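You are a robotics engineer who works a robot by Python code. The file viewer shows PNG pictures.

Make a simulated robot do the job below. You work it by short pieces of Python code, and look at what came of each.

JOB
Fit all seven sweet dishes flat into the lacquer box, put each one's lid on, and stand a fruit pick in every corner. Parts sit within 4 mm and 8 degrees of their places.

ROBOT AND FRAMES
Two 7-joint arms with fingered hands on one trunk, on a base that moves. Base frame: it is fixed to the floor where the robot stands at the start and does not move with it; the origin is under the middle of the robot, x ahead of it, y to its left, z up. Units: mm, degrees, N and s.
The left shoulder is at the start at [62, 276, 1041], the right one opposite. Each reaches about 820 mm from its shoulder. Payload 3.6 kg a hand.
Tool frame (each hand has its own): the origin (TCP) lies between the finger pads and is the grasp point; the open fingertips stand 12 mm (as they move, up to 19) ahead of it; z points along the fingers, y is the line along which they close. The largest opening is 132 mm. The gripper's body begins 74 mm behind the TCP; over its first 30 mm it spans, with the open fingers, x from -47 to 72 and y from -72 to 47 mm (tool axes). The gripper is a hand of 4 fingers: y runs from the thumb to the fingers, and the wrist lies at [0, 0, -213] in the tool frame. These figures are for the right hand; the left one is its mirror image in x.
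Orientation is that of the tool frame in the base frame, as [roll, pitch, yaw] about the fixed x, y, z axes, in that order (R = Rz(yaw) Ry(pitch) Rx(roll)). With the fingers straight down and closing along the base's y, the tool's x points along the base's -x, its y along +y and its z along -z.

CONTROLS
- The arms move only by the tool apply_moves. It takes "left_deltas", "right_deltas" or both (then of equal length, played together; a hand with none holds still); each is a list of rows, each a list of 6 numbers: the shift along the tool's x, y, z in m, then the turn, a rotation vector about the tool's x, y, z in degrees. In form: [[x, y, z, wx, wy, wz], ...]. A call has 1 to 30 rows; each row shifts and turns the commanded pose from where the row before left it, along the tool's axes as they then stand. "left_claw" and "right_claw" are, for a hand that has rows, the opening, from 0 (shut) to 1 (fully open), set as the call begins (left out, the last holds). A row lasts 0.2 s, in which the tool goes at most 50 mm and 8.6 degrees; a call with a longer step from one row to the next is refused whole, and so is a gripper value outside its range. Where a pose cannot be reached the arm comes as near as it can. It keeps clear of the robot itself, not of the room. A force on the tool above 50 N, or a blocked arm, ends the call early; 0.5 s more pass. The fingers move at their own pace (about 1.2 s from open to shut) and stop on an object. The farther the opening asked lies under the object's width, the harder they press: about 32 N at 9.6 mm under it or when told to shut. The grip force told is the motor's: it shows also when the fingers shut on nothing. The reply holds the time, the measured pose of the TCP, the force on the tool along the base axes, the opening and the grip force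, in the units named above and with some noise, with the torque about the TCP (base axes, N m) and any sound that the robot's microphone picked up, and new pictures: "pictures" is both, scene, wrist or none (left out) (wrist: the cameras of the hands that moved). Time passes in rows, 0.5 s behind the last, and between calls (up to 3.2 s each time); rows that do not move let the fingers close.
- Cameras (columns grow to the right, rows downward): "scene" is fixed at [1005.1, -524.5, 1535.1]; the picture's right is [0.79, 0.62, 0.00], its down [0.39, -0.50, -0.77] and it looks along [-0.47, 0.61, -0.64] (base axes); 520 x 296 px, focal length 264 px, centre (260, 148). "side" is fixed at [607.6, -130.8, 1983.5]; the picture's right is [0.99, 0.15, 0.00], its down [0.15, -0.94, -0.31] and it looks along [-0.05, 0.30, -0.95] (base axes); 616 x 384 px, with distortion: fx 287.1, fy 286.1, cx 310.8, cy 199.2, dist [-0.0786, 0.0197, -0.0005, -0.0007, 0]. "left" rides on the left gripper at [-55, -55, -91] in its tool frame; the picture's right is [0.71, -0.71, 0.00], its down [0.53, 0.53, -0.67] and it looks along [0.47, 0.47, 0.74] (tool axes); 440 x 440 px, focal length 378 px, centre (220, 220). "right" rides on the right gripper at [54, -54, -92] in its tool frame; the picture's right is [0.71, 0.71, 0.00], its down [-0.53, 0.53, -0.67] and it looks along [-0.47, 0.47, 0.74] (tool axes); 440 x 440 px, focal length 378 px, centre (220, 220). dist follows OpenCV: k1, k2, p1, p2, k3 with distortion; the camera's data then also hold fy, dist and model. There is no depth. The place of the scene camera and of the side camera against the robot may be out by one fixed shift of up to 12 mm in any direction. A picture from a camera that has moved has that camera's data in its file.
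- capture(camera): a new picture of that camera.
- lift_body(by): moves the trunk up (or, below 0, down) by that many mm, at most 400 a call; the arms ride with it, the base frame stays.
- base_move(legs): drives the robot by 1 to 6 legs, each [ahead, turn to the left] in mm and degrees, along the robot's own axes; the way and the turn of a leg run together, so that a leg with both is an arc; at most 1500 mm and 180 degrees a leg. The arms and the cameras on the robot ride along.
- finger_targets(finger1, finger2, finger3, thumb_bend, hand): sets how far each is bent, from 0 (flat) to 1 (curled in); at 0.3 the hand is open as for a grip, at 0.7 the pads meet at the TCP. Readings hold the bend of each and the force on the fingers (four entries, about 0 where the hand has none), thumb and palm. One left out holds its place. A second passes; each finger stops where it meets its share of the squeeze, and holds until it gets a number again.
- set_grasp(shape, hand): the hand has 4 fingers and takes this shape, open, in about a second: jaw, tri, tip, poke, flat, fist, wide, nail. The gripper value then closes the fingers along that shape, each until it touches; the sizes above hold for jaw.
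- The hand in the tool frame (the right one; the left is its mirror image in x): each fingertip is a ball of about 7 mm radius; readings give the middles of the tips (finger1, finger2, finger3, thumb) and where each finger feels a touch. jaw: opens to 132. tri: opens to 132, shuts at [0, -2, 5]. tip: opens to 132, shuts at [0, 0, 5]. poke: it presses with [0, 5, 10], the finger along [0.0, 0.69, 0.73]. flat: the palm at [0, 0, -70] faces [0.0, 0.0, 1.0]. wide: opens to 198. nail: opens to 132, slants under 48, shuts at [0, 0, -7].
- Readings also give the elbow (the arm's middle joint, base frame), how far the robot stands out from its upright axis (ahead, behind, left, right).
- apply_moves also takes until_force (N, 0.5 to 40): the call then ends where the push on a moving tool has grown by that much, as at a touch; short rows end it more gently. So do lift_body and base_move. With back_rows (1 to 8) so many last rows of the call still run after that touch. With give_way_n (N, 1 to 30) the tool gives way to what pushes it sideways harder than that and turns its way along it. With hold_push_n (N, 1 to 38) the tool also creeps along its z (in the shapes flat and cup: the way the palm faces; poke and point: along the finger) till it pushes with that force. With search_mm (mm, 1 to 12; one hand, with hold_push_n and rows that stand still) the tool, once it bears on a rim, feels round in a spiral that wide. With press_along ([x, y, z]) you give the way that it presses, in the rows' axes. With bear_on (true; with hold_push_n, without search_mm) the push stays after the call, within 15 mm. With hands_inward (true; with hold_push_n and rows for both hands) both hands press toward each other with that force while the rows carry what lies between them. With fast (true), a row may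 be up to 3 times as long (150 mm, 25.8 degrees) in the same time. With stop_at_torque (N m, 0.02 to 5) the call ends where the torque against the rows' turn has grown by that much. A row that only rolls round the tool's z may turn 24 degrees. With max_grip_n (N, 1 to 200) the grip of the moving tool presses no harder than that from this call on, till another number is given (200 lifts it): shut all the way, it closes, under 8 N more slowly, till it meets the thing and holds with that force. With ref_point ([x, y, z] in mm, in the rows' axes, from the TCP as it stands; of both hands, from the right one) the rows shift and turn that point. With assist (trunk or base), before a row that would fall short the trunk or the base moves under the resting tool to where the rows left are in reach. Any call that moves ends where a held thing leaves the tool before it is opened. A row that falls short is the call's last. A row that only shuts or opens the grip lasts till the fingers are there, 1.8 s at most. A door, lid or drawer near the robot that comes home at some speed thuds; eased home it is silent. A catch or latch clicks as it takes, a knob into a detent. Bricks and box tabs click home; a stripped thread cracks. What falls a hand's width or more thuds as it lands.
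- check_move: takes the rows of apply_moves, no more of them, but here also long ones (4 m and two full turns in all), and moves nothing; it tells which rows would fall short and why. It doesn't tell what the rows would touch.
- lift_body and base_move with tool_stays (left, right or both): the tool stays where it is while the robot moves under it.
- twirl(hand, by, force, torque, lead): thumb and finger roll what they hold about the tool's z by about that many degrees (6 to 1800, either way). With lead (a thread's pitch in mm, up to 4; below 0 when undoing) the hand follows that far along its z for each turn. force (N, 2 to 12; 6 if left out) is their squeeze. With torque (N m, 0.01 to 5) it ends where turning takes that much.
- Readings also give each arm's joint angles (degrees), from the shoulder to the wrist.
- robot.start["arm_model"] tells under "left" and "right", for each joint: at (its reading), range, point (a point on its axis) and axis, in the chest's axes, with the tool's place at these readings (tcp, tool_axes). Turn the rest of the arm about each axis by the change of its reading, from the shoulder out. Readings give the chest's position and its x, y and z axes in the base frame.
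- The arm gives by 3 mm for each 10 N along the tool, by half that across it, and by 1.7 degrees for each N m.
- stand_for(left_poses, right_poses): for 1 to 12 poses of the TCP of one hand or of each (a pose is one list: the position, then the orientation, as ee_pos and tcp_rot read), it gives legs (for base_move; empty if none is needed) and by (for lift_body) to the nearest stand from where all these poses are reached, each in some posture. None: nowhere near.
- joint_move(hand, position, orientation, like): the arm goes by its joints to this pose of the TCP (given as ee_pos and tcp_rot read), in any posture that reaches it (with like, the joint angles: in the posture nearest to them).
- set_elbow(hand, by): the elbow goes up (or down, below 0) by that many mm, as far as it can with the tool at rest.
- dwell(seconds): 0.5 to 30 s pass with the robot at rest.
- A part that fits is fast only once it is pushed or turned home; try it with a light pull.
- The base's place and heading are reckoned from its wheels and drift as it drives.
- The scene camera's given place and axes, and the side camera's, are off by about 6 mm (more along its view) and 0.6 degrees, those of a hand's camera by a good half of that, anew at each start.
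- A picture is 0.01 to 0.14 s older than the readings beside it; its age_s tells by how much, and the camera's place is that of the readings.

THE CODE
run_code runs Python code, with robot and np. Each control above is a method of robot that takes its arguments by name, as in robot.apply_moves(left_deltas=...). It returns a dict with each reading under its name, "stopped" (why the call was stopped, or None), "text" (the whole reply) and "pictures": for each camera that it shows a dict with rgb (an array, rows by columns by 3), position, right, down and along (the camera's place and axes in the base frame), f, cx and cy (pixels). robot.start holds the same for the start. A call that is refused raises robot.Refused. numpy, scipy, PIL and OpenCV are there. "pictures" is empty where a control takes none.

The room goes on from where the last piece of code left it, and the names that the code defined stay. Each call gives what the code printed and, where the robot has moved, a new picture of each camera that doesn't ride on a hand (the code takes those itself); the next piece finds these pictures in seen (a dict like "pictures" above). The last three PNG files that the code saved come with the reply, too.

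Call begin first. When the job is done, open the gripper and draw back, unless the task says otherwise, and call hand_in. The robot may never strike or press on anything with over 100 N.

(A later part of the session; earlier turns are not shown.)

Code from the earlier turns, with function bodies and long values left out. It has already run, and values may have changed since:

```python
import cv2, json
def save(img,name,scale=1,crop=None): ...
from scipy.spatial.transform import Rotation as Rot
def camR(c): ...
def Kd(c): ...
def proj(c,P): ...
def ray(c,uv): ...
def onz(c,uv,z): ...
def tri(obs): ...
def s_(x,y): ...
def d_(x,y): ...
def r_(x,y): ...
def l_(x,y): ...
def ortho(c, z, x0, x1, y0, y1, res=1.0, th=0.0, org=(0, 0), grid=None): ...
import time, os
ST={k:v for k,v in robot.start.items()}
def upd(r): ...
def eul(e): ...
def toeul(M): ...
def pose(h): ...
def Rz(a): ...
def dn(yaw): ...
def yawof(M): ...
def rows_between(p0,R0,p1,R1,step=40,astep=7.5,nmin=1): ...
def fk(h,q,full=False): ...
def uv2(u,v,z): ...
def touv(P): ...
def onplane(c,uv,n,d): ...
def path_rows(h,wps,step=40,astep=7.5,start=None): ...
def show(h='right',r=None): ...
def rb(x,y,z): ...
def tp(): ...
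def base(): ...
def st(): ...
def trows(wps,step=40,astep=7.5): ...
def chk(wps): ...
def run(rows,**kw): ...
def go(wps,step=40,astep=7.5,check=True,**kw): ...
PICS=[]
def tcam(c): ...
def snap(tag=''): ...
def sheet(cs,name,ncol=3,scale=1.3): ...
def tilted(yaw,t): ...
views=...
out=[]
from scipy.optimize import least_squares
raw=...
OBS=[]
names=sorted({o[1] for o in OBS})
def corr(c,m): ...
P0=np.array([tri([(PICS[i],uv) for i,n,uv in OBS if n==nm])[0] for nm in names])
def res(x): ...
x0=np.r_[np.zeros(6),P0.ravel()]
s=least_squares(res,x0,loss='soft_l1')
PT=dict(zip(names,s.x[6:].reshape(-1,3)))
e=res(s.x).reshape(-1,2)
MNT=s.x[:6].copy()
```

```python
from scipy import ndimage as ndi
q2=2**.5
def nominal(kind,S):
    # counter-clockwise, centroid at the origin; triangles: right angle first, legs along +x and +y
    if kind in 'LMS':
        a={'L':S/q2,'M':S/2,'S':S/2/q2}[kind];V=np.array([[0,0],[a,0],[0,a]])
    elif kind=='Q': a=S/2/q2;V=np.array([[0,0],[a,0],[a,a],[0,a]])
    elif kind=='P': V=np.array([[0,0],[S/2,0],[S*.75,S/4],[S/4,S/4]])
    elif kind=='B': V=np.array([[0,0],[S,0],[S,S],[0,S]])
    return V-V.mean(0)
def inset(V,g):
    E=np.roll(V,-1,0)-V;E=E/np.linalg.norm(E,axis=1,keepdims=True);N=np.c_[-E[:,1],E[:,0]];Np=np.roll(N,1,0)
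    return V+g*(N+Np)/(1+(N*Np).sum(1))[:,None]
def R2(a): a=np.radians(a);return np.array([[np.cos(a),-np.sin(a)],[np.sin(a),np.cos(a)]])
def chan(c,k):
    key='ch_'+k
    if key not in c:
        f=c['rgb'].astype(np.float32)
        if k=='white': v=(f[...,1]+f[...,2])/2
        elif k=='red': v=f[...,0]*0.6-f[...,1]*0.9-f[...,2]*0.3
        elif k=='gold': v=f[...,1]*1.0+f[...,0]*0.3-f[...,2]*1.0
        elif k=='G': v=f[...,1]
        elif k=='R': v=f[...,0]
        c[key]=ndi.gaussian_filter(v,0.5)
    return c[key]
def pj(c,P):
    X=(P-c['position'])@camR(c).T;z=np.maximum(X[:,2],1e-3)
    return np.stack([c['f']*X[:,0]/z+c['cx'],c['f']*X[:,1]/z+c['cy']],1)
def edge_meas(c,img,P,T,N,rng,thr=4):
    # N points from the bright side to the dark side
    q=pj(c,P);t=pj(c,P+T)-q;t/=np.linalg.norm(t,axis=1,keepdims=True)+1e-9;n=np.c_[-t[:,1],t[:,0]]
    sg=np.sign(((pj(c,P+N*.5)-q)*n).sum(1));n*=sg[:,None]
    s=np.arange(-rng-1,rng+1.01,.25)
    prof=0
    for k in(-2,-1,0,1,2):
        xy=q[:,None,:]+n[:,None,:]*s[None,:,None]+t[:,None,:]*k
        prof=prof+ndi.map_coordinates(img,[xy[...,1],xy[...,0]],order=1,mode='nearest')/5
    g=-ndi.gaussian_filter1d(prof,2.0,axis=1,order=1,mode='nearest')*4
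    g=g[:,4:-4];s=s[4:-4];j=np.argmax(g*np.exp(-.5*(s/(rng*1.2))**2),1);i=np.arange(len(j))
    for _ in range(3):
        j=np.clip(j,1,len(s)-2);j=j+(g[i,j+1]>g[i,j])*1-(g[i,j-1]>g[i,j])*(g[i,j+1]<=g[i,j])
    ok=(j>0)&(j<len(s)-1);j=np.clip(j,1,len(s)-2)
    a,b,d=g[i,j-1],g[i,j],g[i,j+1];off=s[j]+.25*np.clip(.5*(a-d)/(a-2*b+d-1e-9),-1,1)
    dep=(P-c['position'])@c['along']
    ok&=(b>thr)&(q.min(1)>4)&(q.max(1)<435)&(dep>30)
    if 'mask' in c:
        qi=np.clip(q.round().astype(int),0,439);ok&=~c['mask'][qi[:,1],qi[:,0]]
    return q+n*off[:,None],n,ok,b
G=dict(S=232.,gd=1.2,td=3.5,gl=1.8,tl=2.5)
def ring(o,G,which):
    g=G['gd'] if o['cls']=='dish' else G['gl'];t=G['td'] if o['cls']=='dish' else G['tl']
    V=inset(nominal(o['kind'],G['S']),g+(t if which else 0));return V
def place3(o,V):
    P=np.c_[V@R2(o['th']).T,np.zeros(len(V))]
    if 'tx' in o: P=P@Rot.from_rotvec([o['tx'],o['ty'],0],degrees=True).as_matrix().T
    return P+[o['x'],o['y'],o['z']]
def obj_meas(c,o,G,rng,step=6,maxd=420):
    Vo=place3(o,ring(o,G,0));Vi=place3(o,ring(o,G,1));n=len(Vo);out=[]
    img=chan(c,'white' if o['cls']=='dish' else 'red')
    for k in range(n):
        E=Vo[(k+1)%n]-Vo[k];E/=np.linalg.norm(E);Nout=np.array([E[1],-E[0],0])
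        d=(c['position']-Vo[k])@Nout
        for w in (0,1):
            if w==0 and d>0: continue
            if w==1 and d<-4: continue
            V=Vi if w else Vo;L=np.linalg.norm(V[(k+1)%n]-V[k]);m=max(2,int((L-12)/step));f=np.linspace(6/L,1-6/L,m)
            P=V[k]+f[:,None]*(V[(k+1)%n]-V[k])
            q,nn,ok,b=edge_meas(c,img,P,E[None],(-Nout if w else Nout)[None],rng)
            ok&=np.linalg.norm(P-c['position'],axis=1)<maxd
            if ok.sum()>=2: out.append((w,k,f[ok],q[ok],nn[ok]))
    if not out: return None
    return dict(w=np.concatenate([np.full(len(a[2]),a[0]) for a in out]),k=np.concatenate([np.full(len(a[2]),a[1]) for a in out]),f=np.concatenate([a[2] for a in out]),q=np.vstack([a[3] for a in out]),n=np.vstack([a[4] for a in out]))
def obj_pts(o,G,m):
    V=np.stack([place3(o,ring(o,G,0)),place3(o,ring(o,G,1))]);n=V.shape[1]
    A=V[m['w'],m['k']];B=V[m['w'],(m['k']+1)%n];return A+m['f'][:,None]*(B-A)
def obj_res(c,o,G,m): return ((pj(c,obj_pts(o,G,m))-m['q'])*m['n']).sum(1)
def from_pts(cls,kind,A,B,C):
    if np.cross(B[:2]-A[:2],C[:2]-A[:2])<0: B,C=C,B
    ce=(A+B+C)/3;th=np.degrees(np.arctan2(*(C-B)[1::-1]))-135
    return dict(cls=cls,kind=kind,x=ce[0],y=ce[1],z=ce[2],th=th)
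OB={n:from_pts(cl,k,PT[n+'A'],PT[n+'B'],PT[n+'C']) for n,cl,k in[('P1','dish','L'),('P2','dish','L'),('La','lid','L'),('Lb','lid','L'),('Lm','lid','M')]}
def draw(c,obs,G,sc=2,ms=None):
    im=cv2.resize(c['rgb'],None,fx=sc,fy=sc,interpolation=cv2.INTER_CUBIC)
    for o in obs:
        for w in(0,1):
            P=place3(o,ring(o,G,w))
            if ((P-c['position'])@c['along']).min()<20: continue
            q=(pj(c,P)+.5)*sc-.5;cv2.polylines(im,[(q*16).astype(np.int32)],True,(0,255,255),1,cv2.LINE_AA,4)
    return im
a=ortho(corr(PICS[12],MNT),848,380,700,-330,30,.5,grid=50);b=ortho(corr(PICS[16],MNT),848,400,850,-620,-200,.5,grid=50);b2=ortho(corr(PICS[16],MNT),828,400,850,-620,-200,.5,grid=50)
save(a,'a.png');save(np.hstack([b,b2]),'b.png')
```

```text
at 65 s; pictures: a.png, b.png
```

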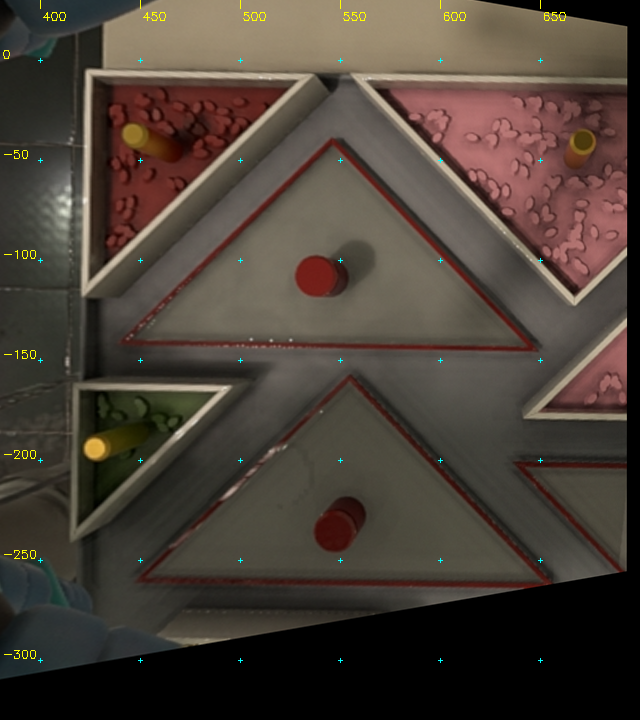

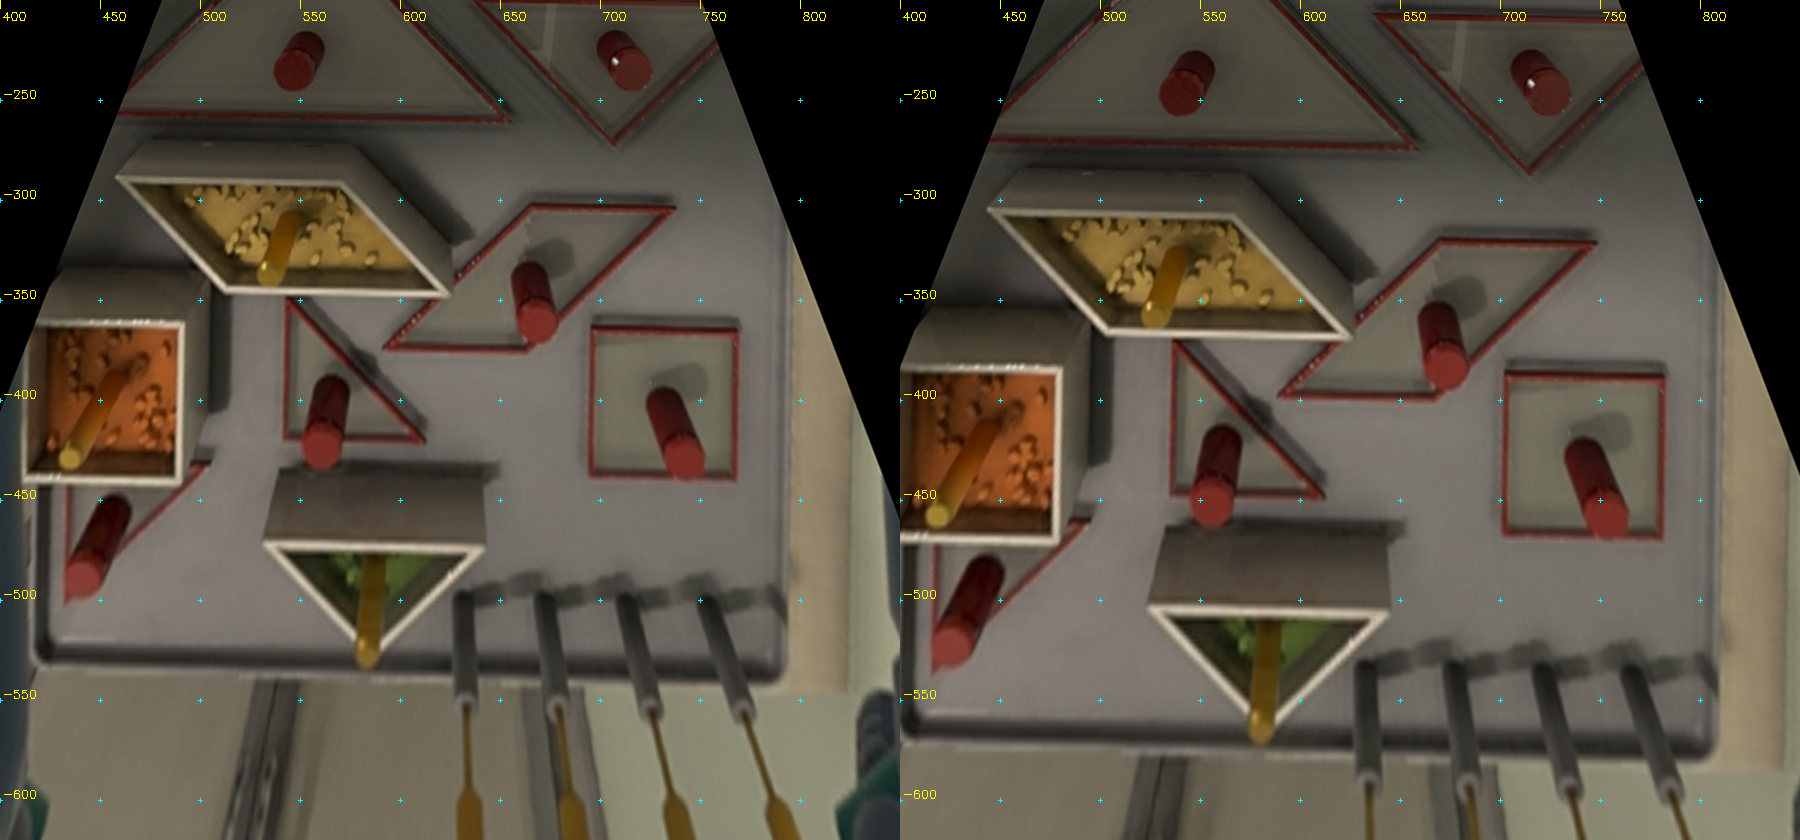

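```python
_nom=nominal
def nominal(kind,S):
    if kind=='P':
        V=np.array([[0,0],[S/2,0],[S/4,S/4],[-S/4,S/4]]);return V-V.mean(0)
    return _nom(kind,S)
A_=np.array
OB['Dm']=from_pts('dish','M',A_([422,-4,848.]),A_([421,-118,848.]),A_([537,-6,848.]))
OB['Ds1']=from_pts('dish','S',A_([416,-160,848.]),A_([415,-240,848.]),A_([498,-161,848.]))
OB['Dp']=dict(cls='dish',kind='P',x=542,y=-318,z=848,th=-1)
OB['Dq']=dict(cls='dish',kind='Q',x=451,y=-401,z=848,th=-1)
OB['Ds2']=from_pts('dish','S',A_([586,-528,848.]),A_([531,-471,848.]),A_([643,-473,848.]))
OB['Lp']=dict(cls='lid',kind='P',x=669,y=-360,z=828,th=44)
OB['Lq']=dict(cls='lid',kind='Q',x=742,y=-428,z=828,th=-1)
OB['Ls1']=from_pts('lid','S',A_([535,-448,828.]),A_([536,-371,828.]),A_([613,-449,828.]))
OB['Ls2']=from_pts('lid','S',A_([417,-459,828.]),A_([416,-537,828.]),A_([495,-460,828.]))
def fmask(c):
    f=c['rgb'].astype(float);m=((f[...,2]>f[...,0]*1.25)&(f[...,2]>30))|((f[...,1]>f[...,0]*1.5)&(f[...,2]>f[...,0]*1.4)&(f[...,1]>30))
    m=ndi.binary_opening(m,iterations=1);return ndi.binary_dilation(m,iterations=6)
def pcorr(c,d):
    # small correction in table axes: shift d[:3], turn d[3:6] about the camera's place
    e=dict(c);e['position']=c['position']+d[:3];Rm=camR(c)@Rot.from_rotvec(np.radians(d[3:6])).as_matrix().T
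    e['right'],e['down'],e['along']=Rm;return e
def BA(ids,OB,G,mnt,D,rng,free_G=True,free_m=True,sp=0.8,sr=0.15,names=None,iters=1,zshare=True):
    names=names or list(OB)
    for it in range(iters):
        ms={}
        for i in ids:
            c=PICS[i]
            if 'mask' not in c: c['mask']=fmask(c)
            chan(c,'white');chan(c,'red');cc=pcorr(corr(c,mnt),D[i])
            for n in names:
                m=obj_meas(cc,OB[n],G,rng)
                if m is not None and len(m['f'])>5: ms[i,n]=m
        gk=list(G);ni=len(ids);no=len(names)
        x0=np.r_[mnt,[G[k] for k in gk],np.concatenate([D[i] for i in ids]),np.concatenate([[OB[n][k] for k in('x','y','z','th')] for n in names])]
        nm=len(mnt);o1=nm+len(gk);o2=o1+6*ni
        def unpack(x):
            return x[:nm],dict(zip(gk,x[nm:o1])),{i:x[o1+6*j:o1+6*j+6] for j,i in enumerate(ids)},{n:dict(OB[n],**dict(zip(('x','y','z','th'),x[o2+4*j:o2+4*j+4]))) for j,n in enumerate(names)}
        keys=list(ms);offs=np.cumsum([0]+[len(ms[k]['f']) for k in keys])
        def blocks(x,sel):
            m_,G_,D_,O_=unpack(x);cs={}
            for j in sel:
                i,n=keys[j]
                if i not in cs: cs[i]=pcorr(corr(PICS[i],m_),D_[i])
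                yield j,obj_res(cs[i],O_[n],G_,ms[i,n])
        def full(x): return np.concatenate([r for j,r in blocks(x,range(len(keys)))])
        pw=np.zeros(len(x0));pm=x0.copy()
        pw[:nm]=[1/4]*3+[1/.5]*3+[1/.2]*(nm-6) if free_m else 1e3
        if free_m: pm[:nm]=0
        pw[nm:o1]=.1 if free_G else 1e3
        pw[o1:o2]=np.tile([1/sp]*3+[1/sr]*3,ni);pm[o1:o2]=0;pw[o2:]=.05
        Z=[]
        if zshare:
            for cl in('dish','lid'):
                js=[j for j,n in enumerate(names) if OB[n]['cls']==cl]
                for j in js[1:]: z=np.zeros(len(x0));z[o2+4*j+2]=20;z[o2+4*js[0]+2]=-20;Z.append(z)
        Z=np.array(Z).reshape(-1,len(x0))
        x=x0.copy()
        for gn in range(6):
            r=full(x)
            if gn%3==0:
                J=np.zeros((len(r),len(x)))
                for p in range(len(x)):
                    sel=range(len(keys)) if p<o1 else [j for j,k in enumerate(keys) if (k[0]==ids[(p-o1)//6] if p<o2 else k[1]==names[(p-o2)//4])]
                    xx=x.copy();xx[p]+=1e-3
                    for j,rr in blocks(xx,sel): J[offs[j]:offs[j+1],p]=(rr-r[offs[j]:offs[j+1]])/1e-3
            sc=max(.25,rng/4/(1+gn));w=1/(1+(r/sc)**2)/0.6**2
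            H=J.T@(J*w[:,None])+np.diag(pw**2)+Z.T@Z;g=J.T@(w*r)+pw**2*(x-pm)+Z.T@(Z@x)
            x=x-np.linalg.solve(H,g)
        r=full(x);mnt,G_,D_,O_=unpack(x);G.update(G_);D.update(D_);OB.update(O_)
        print('rng',rng,'n',len(r),'med',np.median(abs(r)).round(3),'inl',(abs(r)<.7).mean().round(2),'mnt',mnt.round(2),{k:round(float(v),2) for k,v in G.items()})
    return mnt,np.sqrt(np.diag(np.linalg.inv(H)))[:o1]
ids=list(range(1,17));D={i:np.zeros(6) for i in ids}
t0=time.time()
near=['P1','P2','La','Lb','Lm','Dm','Ds1']
for rng in(6,3,2): MNT,sd=BA(ids,OB,G,MNT,D,rng,names=near)
print(time.time()-t0,sd.round(2))
for i in ids: print(i,D[i].round(2))
for n in near: print(n,{k:round(float(v),2) for k,v in OB[n].items() if k in('x','y','z','th')})
save(np.hstack([draw(pcorr(corr(PICS[i],MNT),D[i]),OB.values(),G) for i in(6,13)]),'a.png')
```

```text
rng 6 n 4299 med 0.075 inl 0.98 mnt [-0.85 -3.22  5.64  0.01 -0.46 -0.32] {'S': 231.56, 'gd': 0.61, 'td': 3.2, 'gl': 1.06, 'tl': 2.43}
rng 3 n 4378 med 0.074 inl 0.99 mnt [-0.82 -3.24  5.65  0.   -0.47 -0.32] {'S': 231.44, 'gd': 0.6, 'td': 3.2, 'gl': 1.05, 'tl': 2.42}
rng 2 n 4360 med 0.074 inl 0.99 mnt [-0.82 -3.24  5.66  0.   -0.47 -0.32] {'S': 231.44, 'gd': 0.6, 'td': 3.2, 'gl': 1.05, 'tl': 2.42}
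5.575340747833252 [0.3  0.54 1.09 0.04 0.08 0.11 1.06 0.08 0.05 0.08 0.05]
1 [ 0.73 -0.59 -0.01 -0.12  0.01  0.02]
2 [ 0.38  0.35  0.19  0.06  0.04 -0.06]
3 [ 0.52  0.01 -0.5   0.08  0.01  0.07]
4 [-0.41  0.53 -0.45  0.02 -0.04 -0.08]
5 [ 0.31 -0.14  0.23 -0.1  -0.05 -0.03]
6 [-0.3  -0.32 -0.31 -0.06 -0.01  0.01]
7 [ 0.62  0.58 -0.96 -0.01 -0.    0.03]
8 [-0.51 -1.04 -0.66 -0.09  0.08  0.08]
9 [-0.27 -0.38 -0.18 -0.01 -0.08 -0.08]
10 [-1.09  0.55 -0.31  0.09 -0.   -0.07]
11 [-0.5  -0.68  0.54  0.11  0.03  0.05]
12 [ 0.49  1.24  0.62  0.02  0.03 -0.05]
13 [-0.4  -0.01  1.23  0.05  0.11  0.04]
14 [-0.46 -0.36  0.08  0.04 -0.04 -0.03]
15 [ 0.82 -0.17  0.42  0.06  0.03  0.02]
16 [0.07 0.41 0.05 0.05 0.02 0.04]
P1 {'x': 749.25, 'y': -125.39, 'z': 850.05, 'th': -270.71}
P2 {'x': 667.76, 'y': -45.64, 'z': 850.01, 'th': 44.27}
La {'x': 538.13, 'y': -107.35, 'z': 830.15, 'th': -135.74}
Lb {'x': 547.96, 'y': -234.38, 'z': 830.14, 'th': -135.7}
Lm {'x': 715.37, 'y': -232.82, 'z': 830.13, 'th': 44.31}
Dm {'x': 460.47, 'y': -43.79, 'z': 850.06, 'th': -90.73}
Ds1 {'x': 444.08, 'y': -188.0, 'z': 850.04, 'th': -90.76}
at 65 s; pictures: a.png
```

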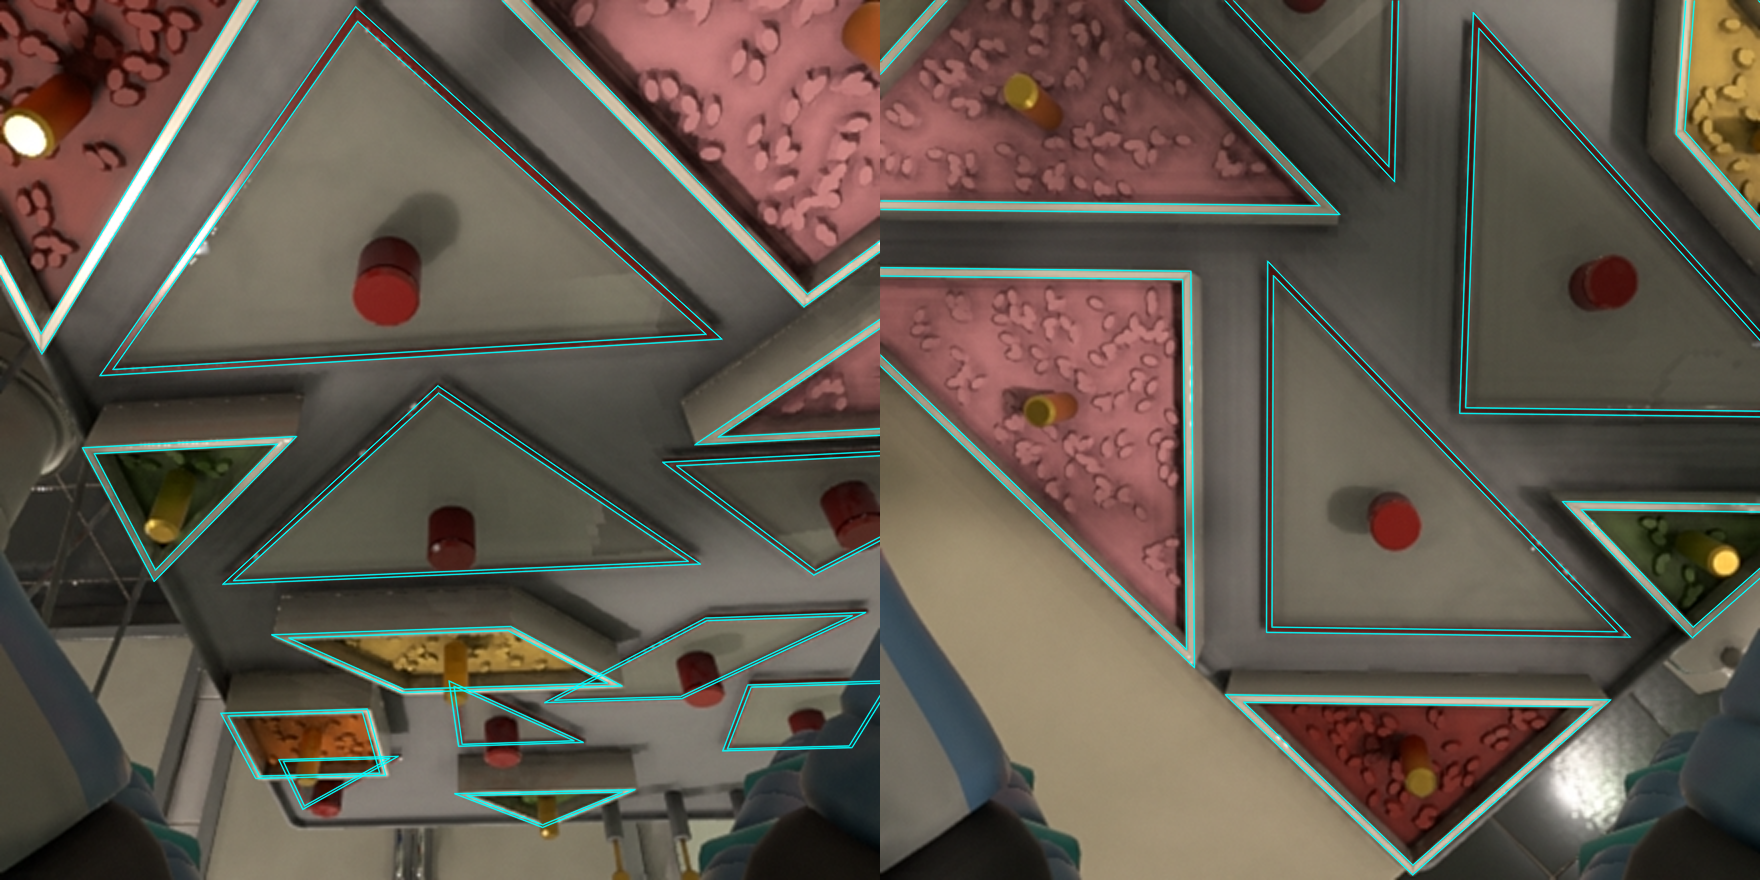

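```python
def rgbf(c):
    if 'rgbf' not in c: c['rgbf']=ndi.gaussian_filter(c['rgb'].astype(np.float32),(.5,.5,0))
    return c['rgbf']
def edge_any(c,P,T,rng,thr=4,tw=1):
    img=rgbf(c);q=pj(c,P);t=pj(c,P+T*.3)-q;t/=np.linalg.norm(t,axis=1,keepdims=True)+1e-9;n=np.c_[-t[:,1],t[:,0]]
    s=np.arange(-rng-1,rng+1.01,.25);g2=0
    for ch in range(3):
        prof=0
        for k in range(-tw,tw+1):
            xy=q[:,None,:]+n[:,None,:]*s[None,:,None]+t[:,None,:]*k
            prof=prof+ndi.map_coordinates(img[...,ch],[xy[...,1],xy[...,0]],order=1,mode='nearest')/(2*tw+1)
        g2=g2+(ndi.gaussian_filter1d(prof,2.0,axis=1,order=1,mode='nearest')*4)**2
    g=np.sqrt(g2)[:,4:-4];s=s[4:-4];j=np.argmax(g*np.exp(-.5*(s/(rng*1.0))**2),1);i=np.arange(len(j))
    for _ in range(3):
        j=np.clip(j,1,len(s)-2);j=j+(g[i,j+1]>g[i,j])*1-(g[i,j-1]>g[i,j])*(g[i,j+1]<=g[i,j])
    ok=(j>0)&(j<len(s)-1);j=np.clip(j,1,len(s)-2)
    a,b,d=g[i,j-1],g[i,j],g[i,j+1];off=s[j]+.25*np.clip(.5*(a-d)/(a-2*b+d-1e-9),-1,1)
    ok&=(b>thr)&(q.min(1)>4)&(q.max(1)<435)&((P-c['position'])@c['along']>30)
    if 'mask' in c:
        qi=np.clip(q.round().astype(int),0,439);ok&=~c['mask'][qi[:,1],qi[:,0]]
    return q+n*off[:,None],n,ok,b
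def cyl_pts(c,x,h=12):
    X,Y,Z,r=x[:4];d=np.array([X,Y])-c['position'][:2];L=np.linalg.norm(d);a0=np.arctan2(d[1],d[0]);da=np.arccos(-min(r/max(L,1e-6),.99))
    a=a0+np.radians(np.linspace(-65,65,11));P=[np.c_[X+r*np.cos(a),Y+r*np.sin(a),np.full(len(a),Z)]];T=[np.c_[-np.sin(a),np.cos(a),0*a]]
    zs=np.linspace(Z-2.5,Z-h,6)
    for sg in(-1,1):
        b=a0+sg*da;P.append(np.c_[np.full(6,X+r*np.cos(b)),np.full(6,Y+r*np.sin(b)),zs]);T.append(np.tile([0,0,1.],(6,1)))
    return np.vstack(P),np.vstack(T)
def fit_cyl(cs,x0,rngs=(6,3,2),h=12,fix=(),maxd=330,verbose=False):
    x=np.array(x0,float)
    for rng in rngs:
        ms=[]
        for c in cs:
            if np.linalg.norm(x[:3]-c['position'])>maxd: continue
            P,T=cyl_pts(c,x,h);q,n,ok,b=edge_any(c,P,T,rng)
            if ok.sum()>8: ms.append((c,q,n,ok))
        if not ms: return x,None,0
        w=np.array([100 if k in fix else .03 for k in range(4)])
        def f(y): return np.concatenate([((pj(c,cyl_pts(c,y,h)[0])-q)*n).sum(1)[ok] for c,q,n,ok in ms]+[(y-x0)*w])
        s=least_squares(f,x,loss='cauchy',f_scale=max(.35,rng/5));x=s.x
    return x,np.median(abs(s.fun[:-4])),len(ms)
def CC(i): 
    rgbf(PICS[i]);return pcorr(corr(PICS[i],MNT),D[i])
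cs=[CC(i) for i in ids]
for n in near:
    o=OB[n];dish=o['cls']=='dish'
    best=None
    for z0 in((864,870,876) if dish else (846,851,856)):
        x,e,k=fit_cyl(cs,[o['x'],o['y'],z0,6 if dish else 10])
        if best is None or e<best[1]: best=(x,e,k)
    x,e,k=best;print(n,x.round(2),'rel',(R2(-o['th'])@(x[:2]-[o['x'],o['y']])).round(2),'h',round(x[2]-o['z'],2),round(e,2),k)
save(np.vstack([np.hstack([PICS[6]['rgb'][0:110,0:110],PICS[6]['rgb'][90:200,140:250],PICS[4]['rgb'][20:130,310:420]]),np.hstack([PICS[16]['rgb'][80:190,70:180],PICS[16]['rgb'][310:420,220:330],PICS[8]['rgb'][0:110,290:400]])]),'a.png',5)
```

```text
P1 [ 749.35 -125.39  868.6     5.88] rel [ 0.  -0.1] h 18.55 0.25 8
P2 [667.82 -45.74 868.39   5.83] rel [-0.02 -0.11] h 18.38 0.24 11
La [ 538.11 -107.4   850.76   10.15] rel [0.05 0.02] h 20.61 0.12 13
Lb [ 548.02 -234.44  850.47   10.11] rel [-0.    0.08] h 20.33 0.18 8
Lm [ 715.51 -232.89  850.7    10.07] rel [ 0.05 -0.15] h 20.57 0.19 5
Dm [460.66 -43.66 868.72   5.99] rel [-0.13  0.18] h 18.66 0.25 4
Ds1 [ 444.07 -187.97  868.74    6.01] rel [-0.04 -0.02] h 18.7 0.26 2
at 65 s; pictures: a.png
```

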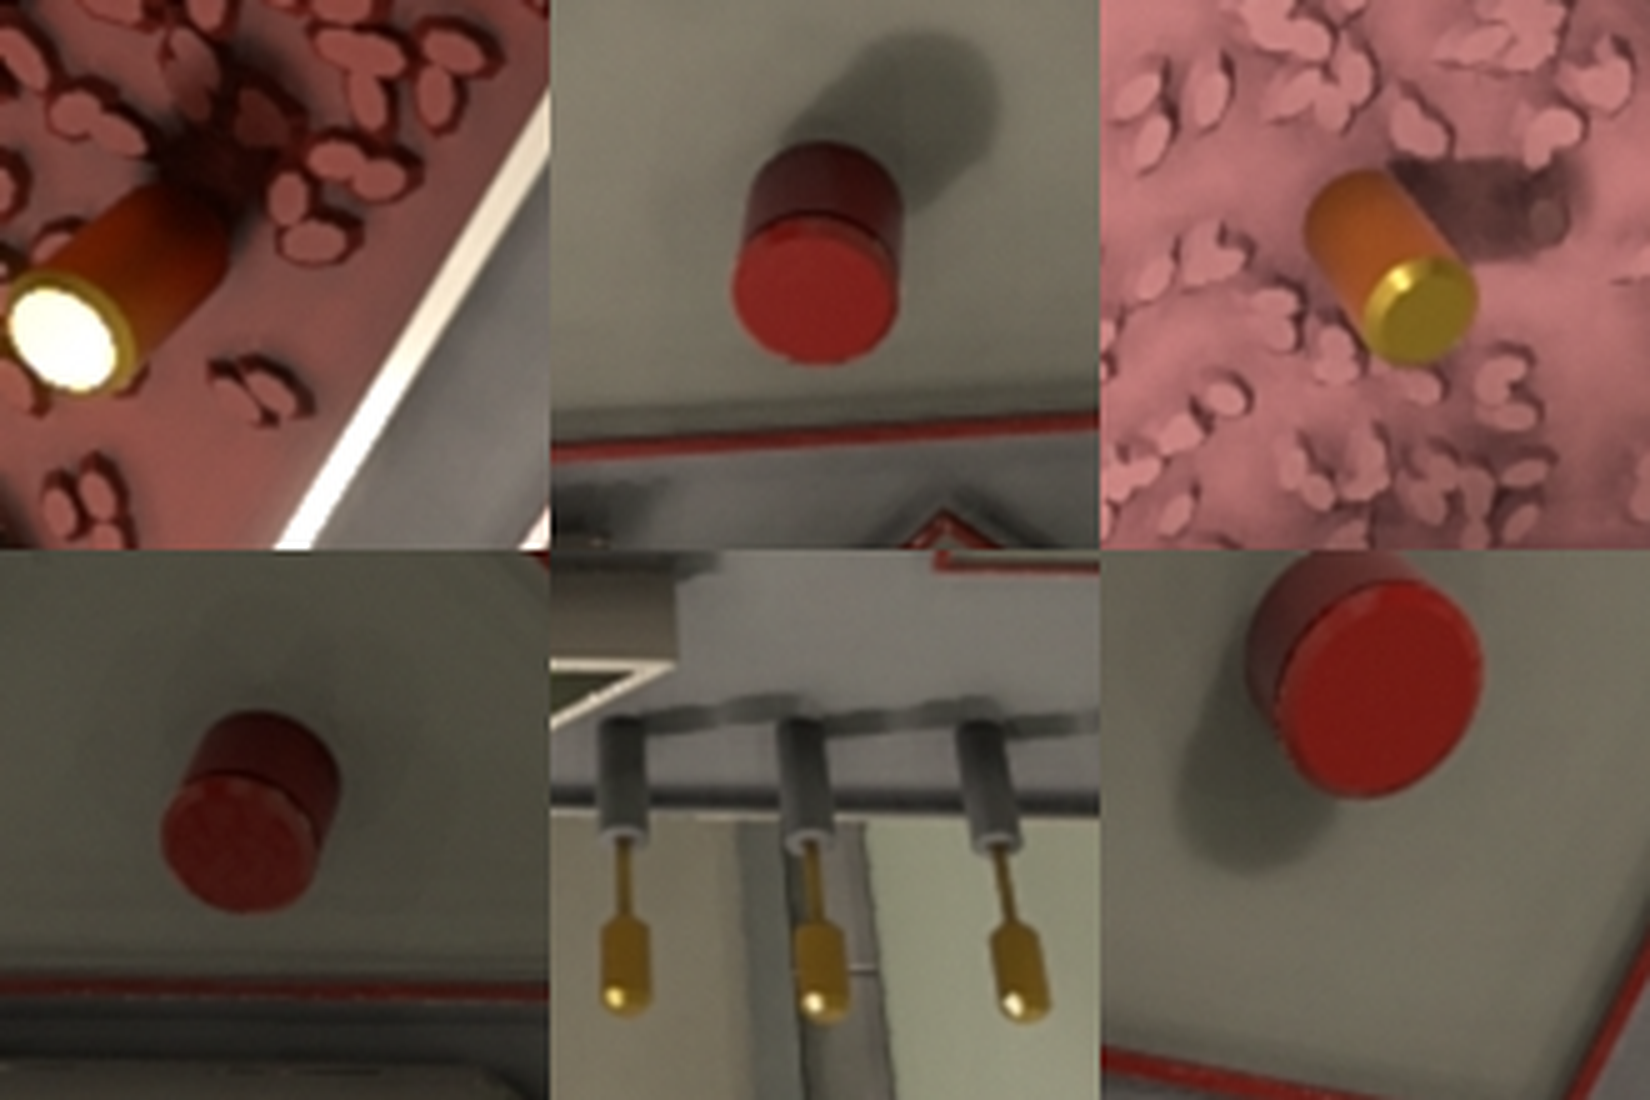

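```python
go([([620,-80,1020],dn(-45))]);st()
r=upd(robot.set_elbow(hand='right',by=-150));st()
r=upd(robot.base_move(legs=[[480,0]]));print(base());st()
c=snap('box');save(c,'a.png',2)
```

```text
t 67.7 p [ 617.3  -78.8 1019.8] yaw -44.7 tilt [-0.1  0.1] F [ 0.  -0.2 -1. ] w 195.7 g 0.2 q [ 57 123 -64 116 112 -77  57] elb [ 653. -361. 1292.] stop None
t 70.8 p [ 617.3  -79.3 1019.7] yaw -45.0 tilt [-0.1  0.2] F [ 0.3 -0.6 -0.9] w 195.7 g 0.0 q [ 165  136 -146  114   87 -111   62] elb [ 672. -346. 1135.] stop None
[68.59530372 52.33559312 92.8       ]
t 73.7 p [ 597.7  364.5 1020.3] yaw -45.7 tilt [-0.1  0.2] F [0.  0.3 0. ] w 195.7 g 0.0 q [ 165  136 -146  114   87 -111   62] elb [ 646.   98. 1135.] stop None
at 74 s; pictures: scene, side, a.png
```

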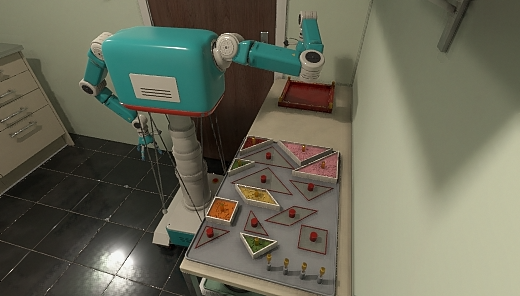

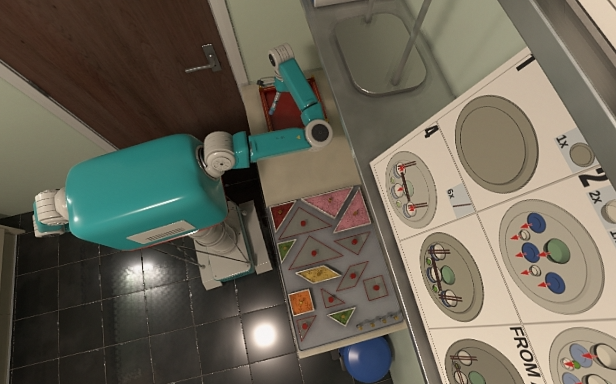

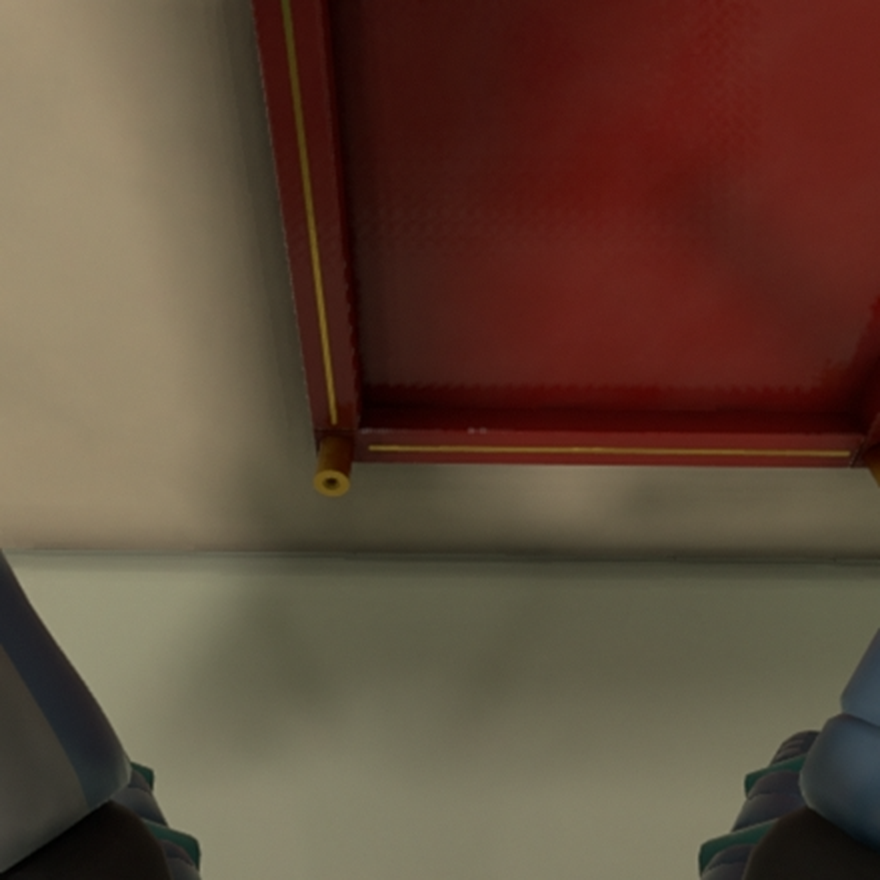

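```python
def survey(views,tag,ncol=3,name='a.png'):
    out=[]
    for P,M in views:
        try: go([(P,M)])
        except RuntimeError as e: print(P,e);continue
        upd(robot.dwell(seconds=0.5));st();out.append(snap(tag))
    if out: sheet(out,name,ncol)
    return out
out=survey([([600,440,1010],dn(-45)),([620,460,1010],dn(-100)),([620,470,1010],dn(-135)),([590,400,1010],dn(0)),([635,400,1010],dn(45)),([660,420,1010],dn(90)),([660,450,1010],dn(135)),([640,430,1060],tilted(90,25)),([640,440,1060],tilted(10,30))],'box')
```

```text
t 75.2 p [ 601.   441.2 1008.6] yaw -45.3 tilt [ 0.1 -0.1] F [0.2 0.2 0.2] w 195.7 g 0.1 q [ 139  105 -146  101  107  -78   57] elb [ 633.  156. 1271.] stop None
t 77.7 p [ 618.   457.3 1008.8] yaw -99.7 tilt [-0.5  0.1] F [-0.3  0.3 -0.2] w 195.7 g 0.1 q [ 118  103 -125   94  109  -80  108] elb [ 630.  173. 1269.] stop None
t 79.9 p [ 619.4  471.5 1012.2] yaw -135.0 tilt [ 0.2 -0.1] F [-0.9  0.3  0.6] w 195.7 g 0.1 q [ 116  101 -124   92  110  -79  142] elb [ 627.  183. 1274.] stop None
t 84.4 p [ 590.3  399.7 1009. ] yaw -0.1 tilt [ 0. -0.] F [ 0.9 -0.   0.1] w 195.7 g 0.0 q [ 109  115 -111  111  103  -84   16] elb [ 641.  115. 1247.] stop None
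t 86.6 p [ 637.4  399.5 1008.7] yaw 45.0 tilt [ 0.1 -0.3] F [-0.1 -0.7 -0.2] w 195.7 g 0.0 q [ 104  116 -109  104  104  -82  -38] elb [ 644.  111. 1255.] stop None
t 88.8 p [ 657.5  421.2 1011.2] yaw 90.0 tilt [-0.2  0.4] F [-0.6  1.1 -0.4] w 195.7 g 0.1 q [ 101  111 -108   95  106  -82  -88] elb [ 642.  135. 1260.] stop None
t 91.3 p [ 660.4  449.3 1010.4] yaw 135.1 tilt [-0.1 -0.1] F [-0.3  1.2 -0.1] w 195.7 g 0.0 q [ 106  106 -115   89  108  -80 -134] elb [ 634.  164. 1267.] stop None
t 93.6 p [ 639.4  427.1 1059.9] yaw 92.6 tilt [-17.2 -18.3] F [-0.1  0.3  0.1] w 195.7 g 0.1 q [ 109   97 -111   93   97 -104  -76] elb [ 620.  208. 1283.] stop None
t 96.8 p [ 641.4  441.6 1059.2] yaw 14.4 tilt [-25.3  16.2] F [-0.2 -0.2  0.5] w 195.7 g 0.0 q [ 102   86 -117   55  130 -111  -25] elb [ 595.  260. 1267.] stop None
at 97 s; pictures: scene, side, a.png
```

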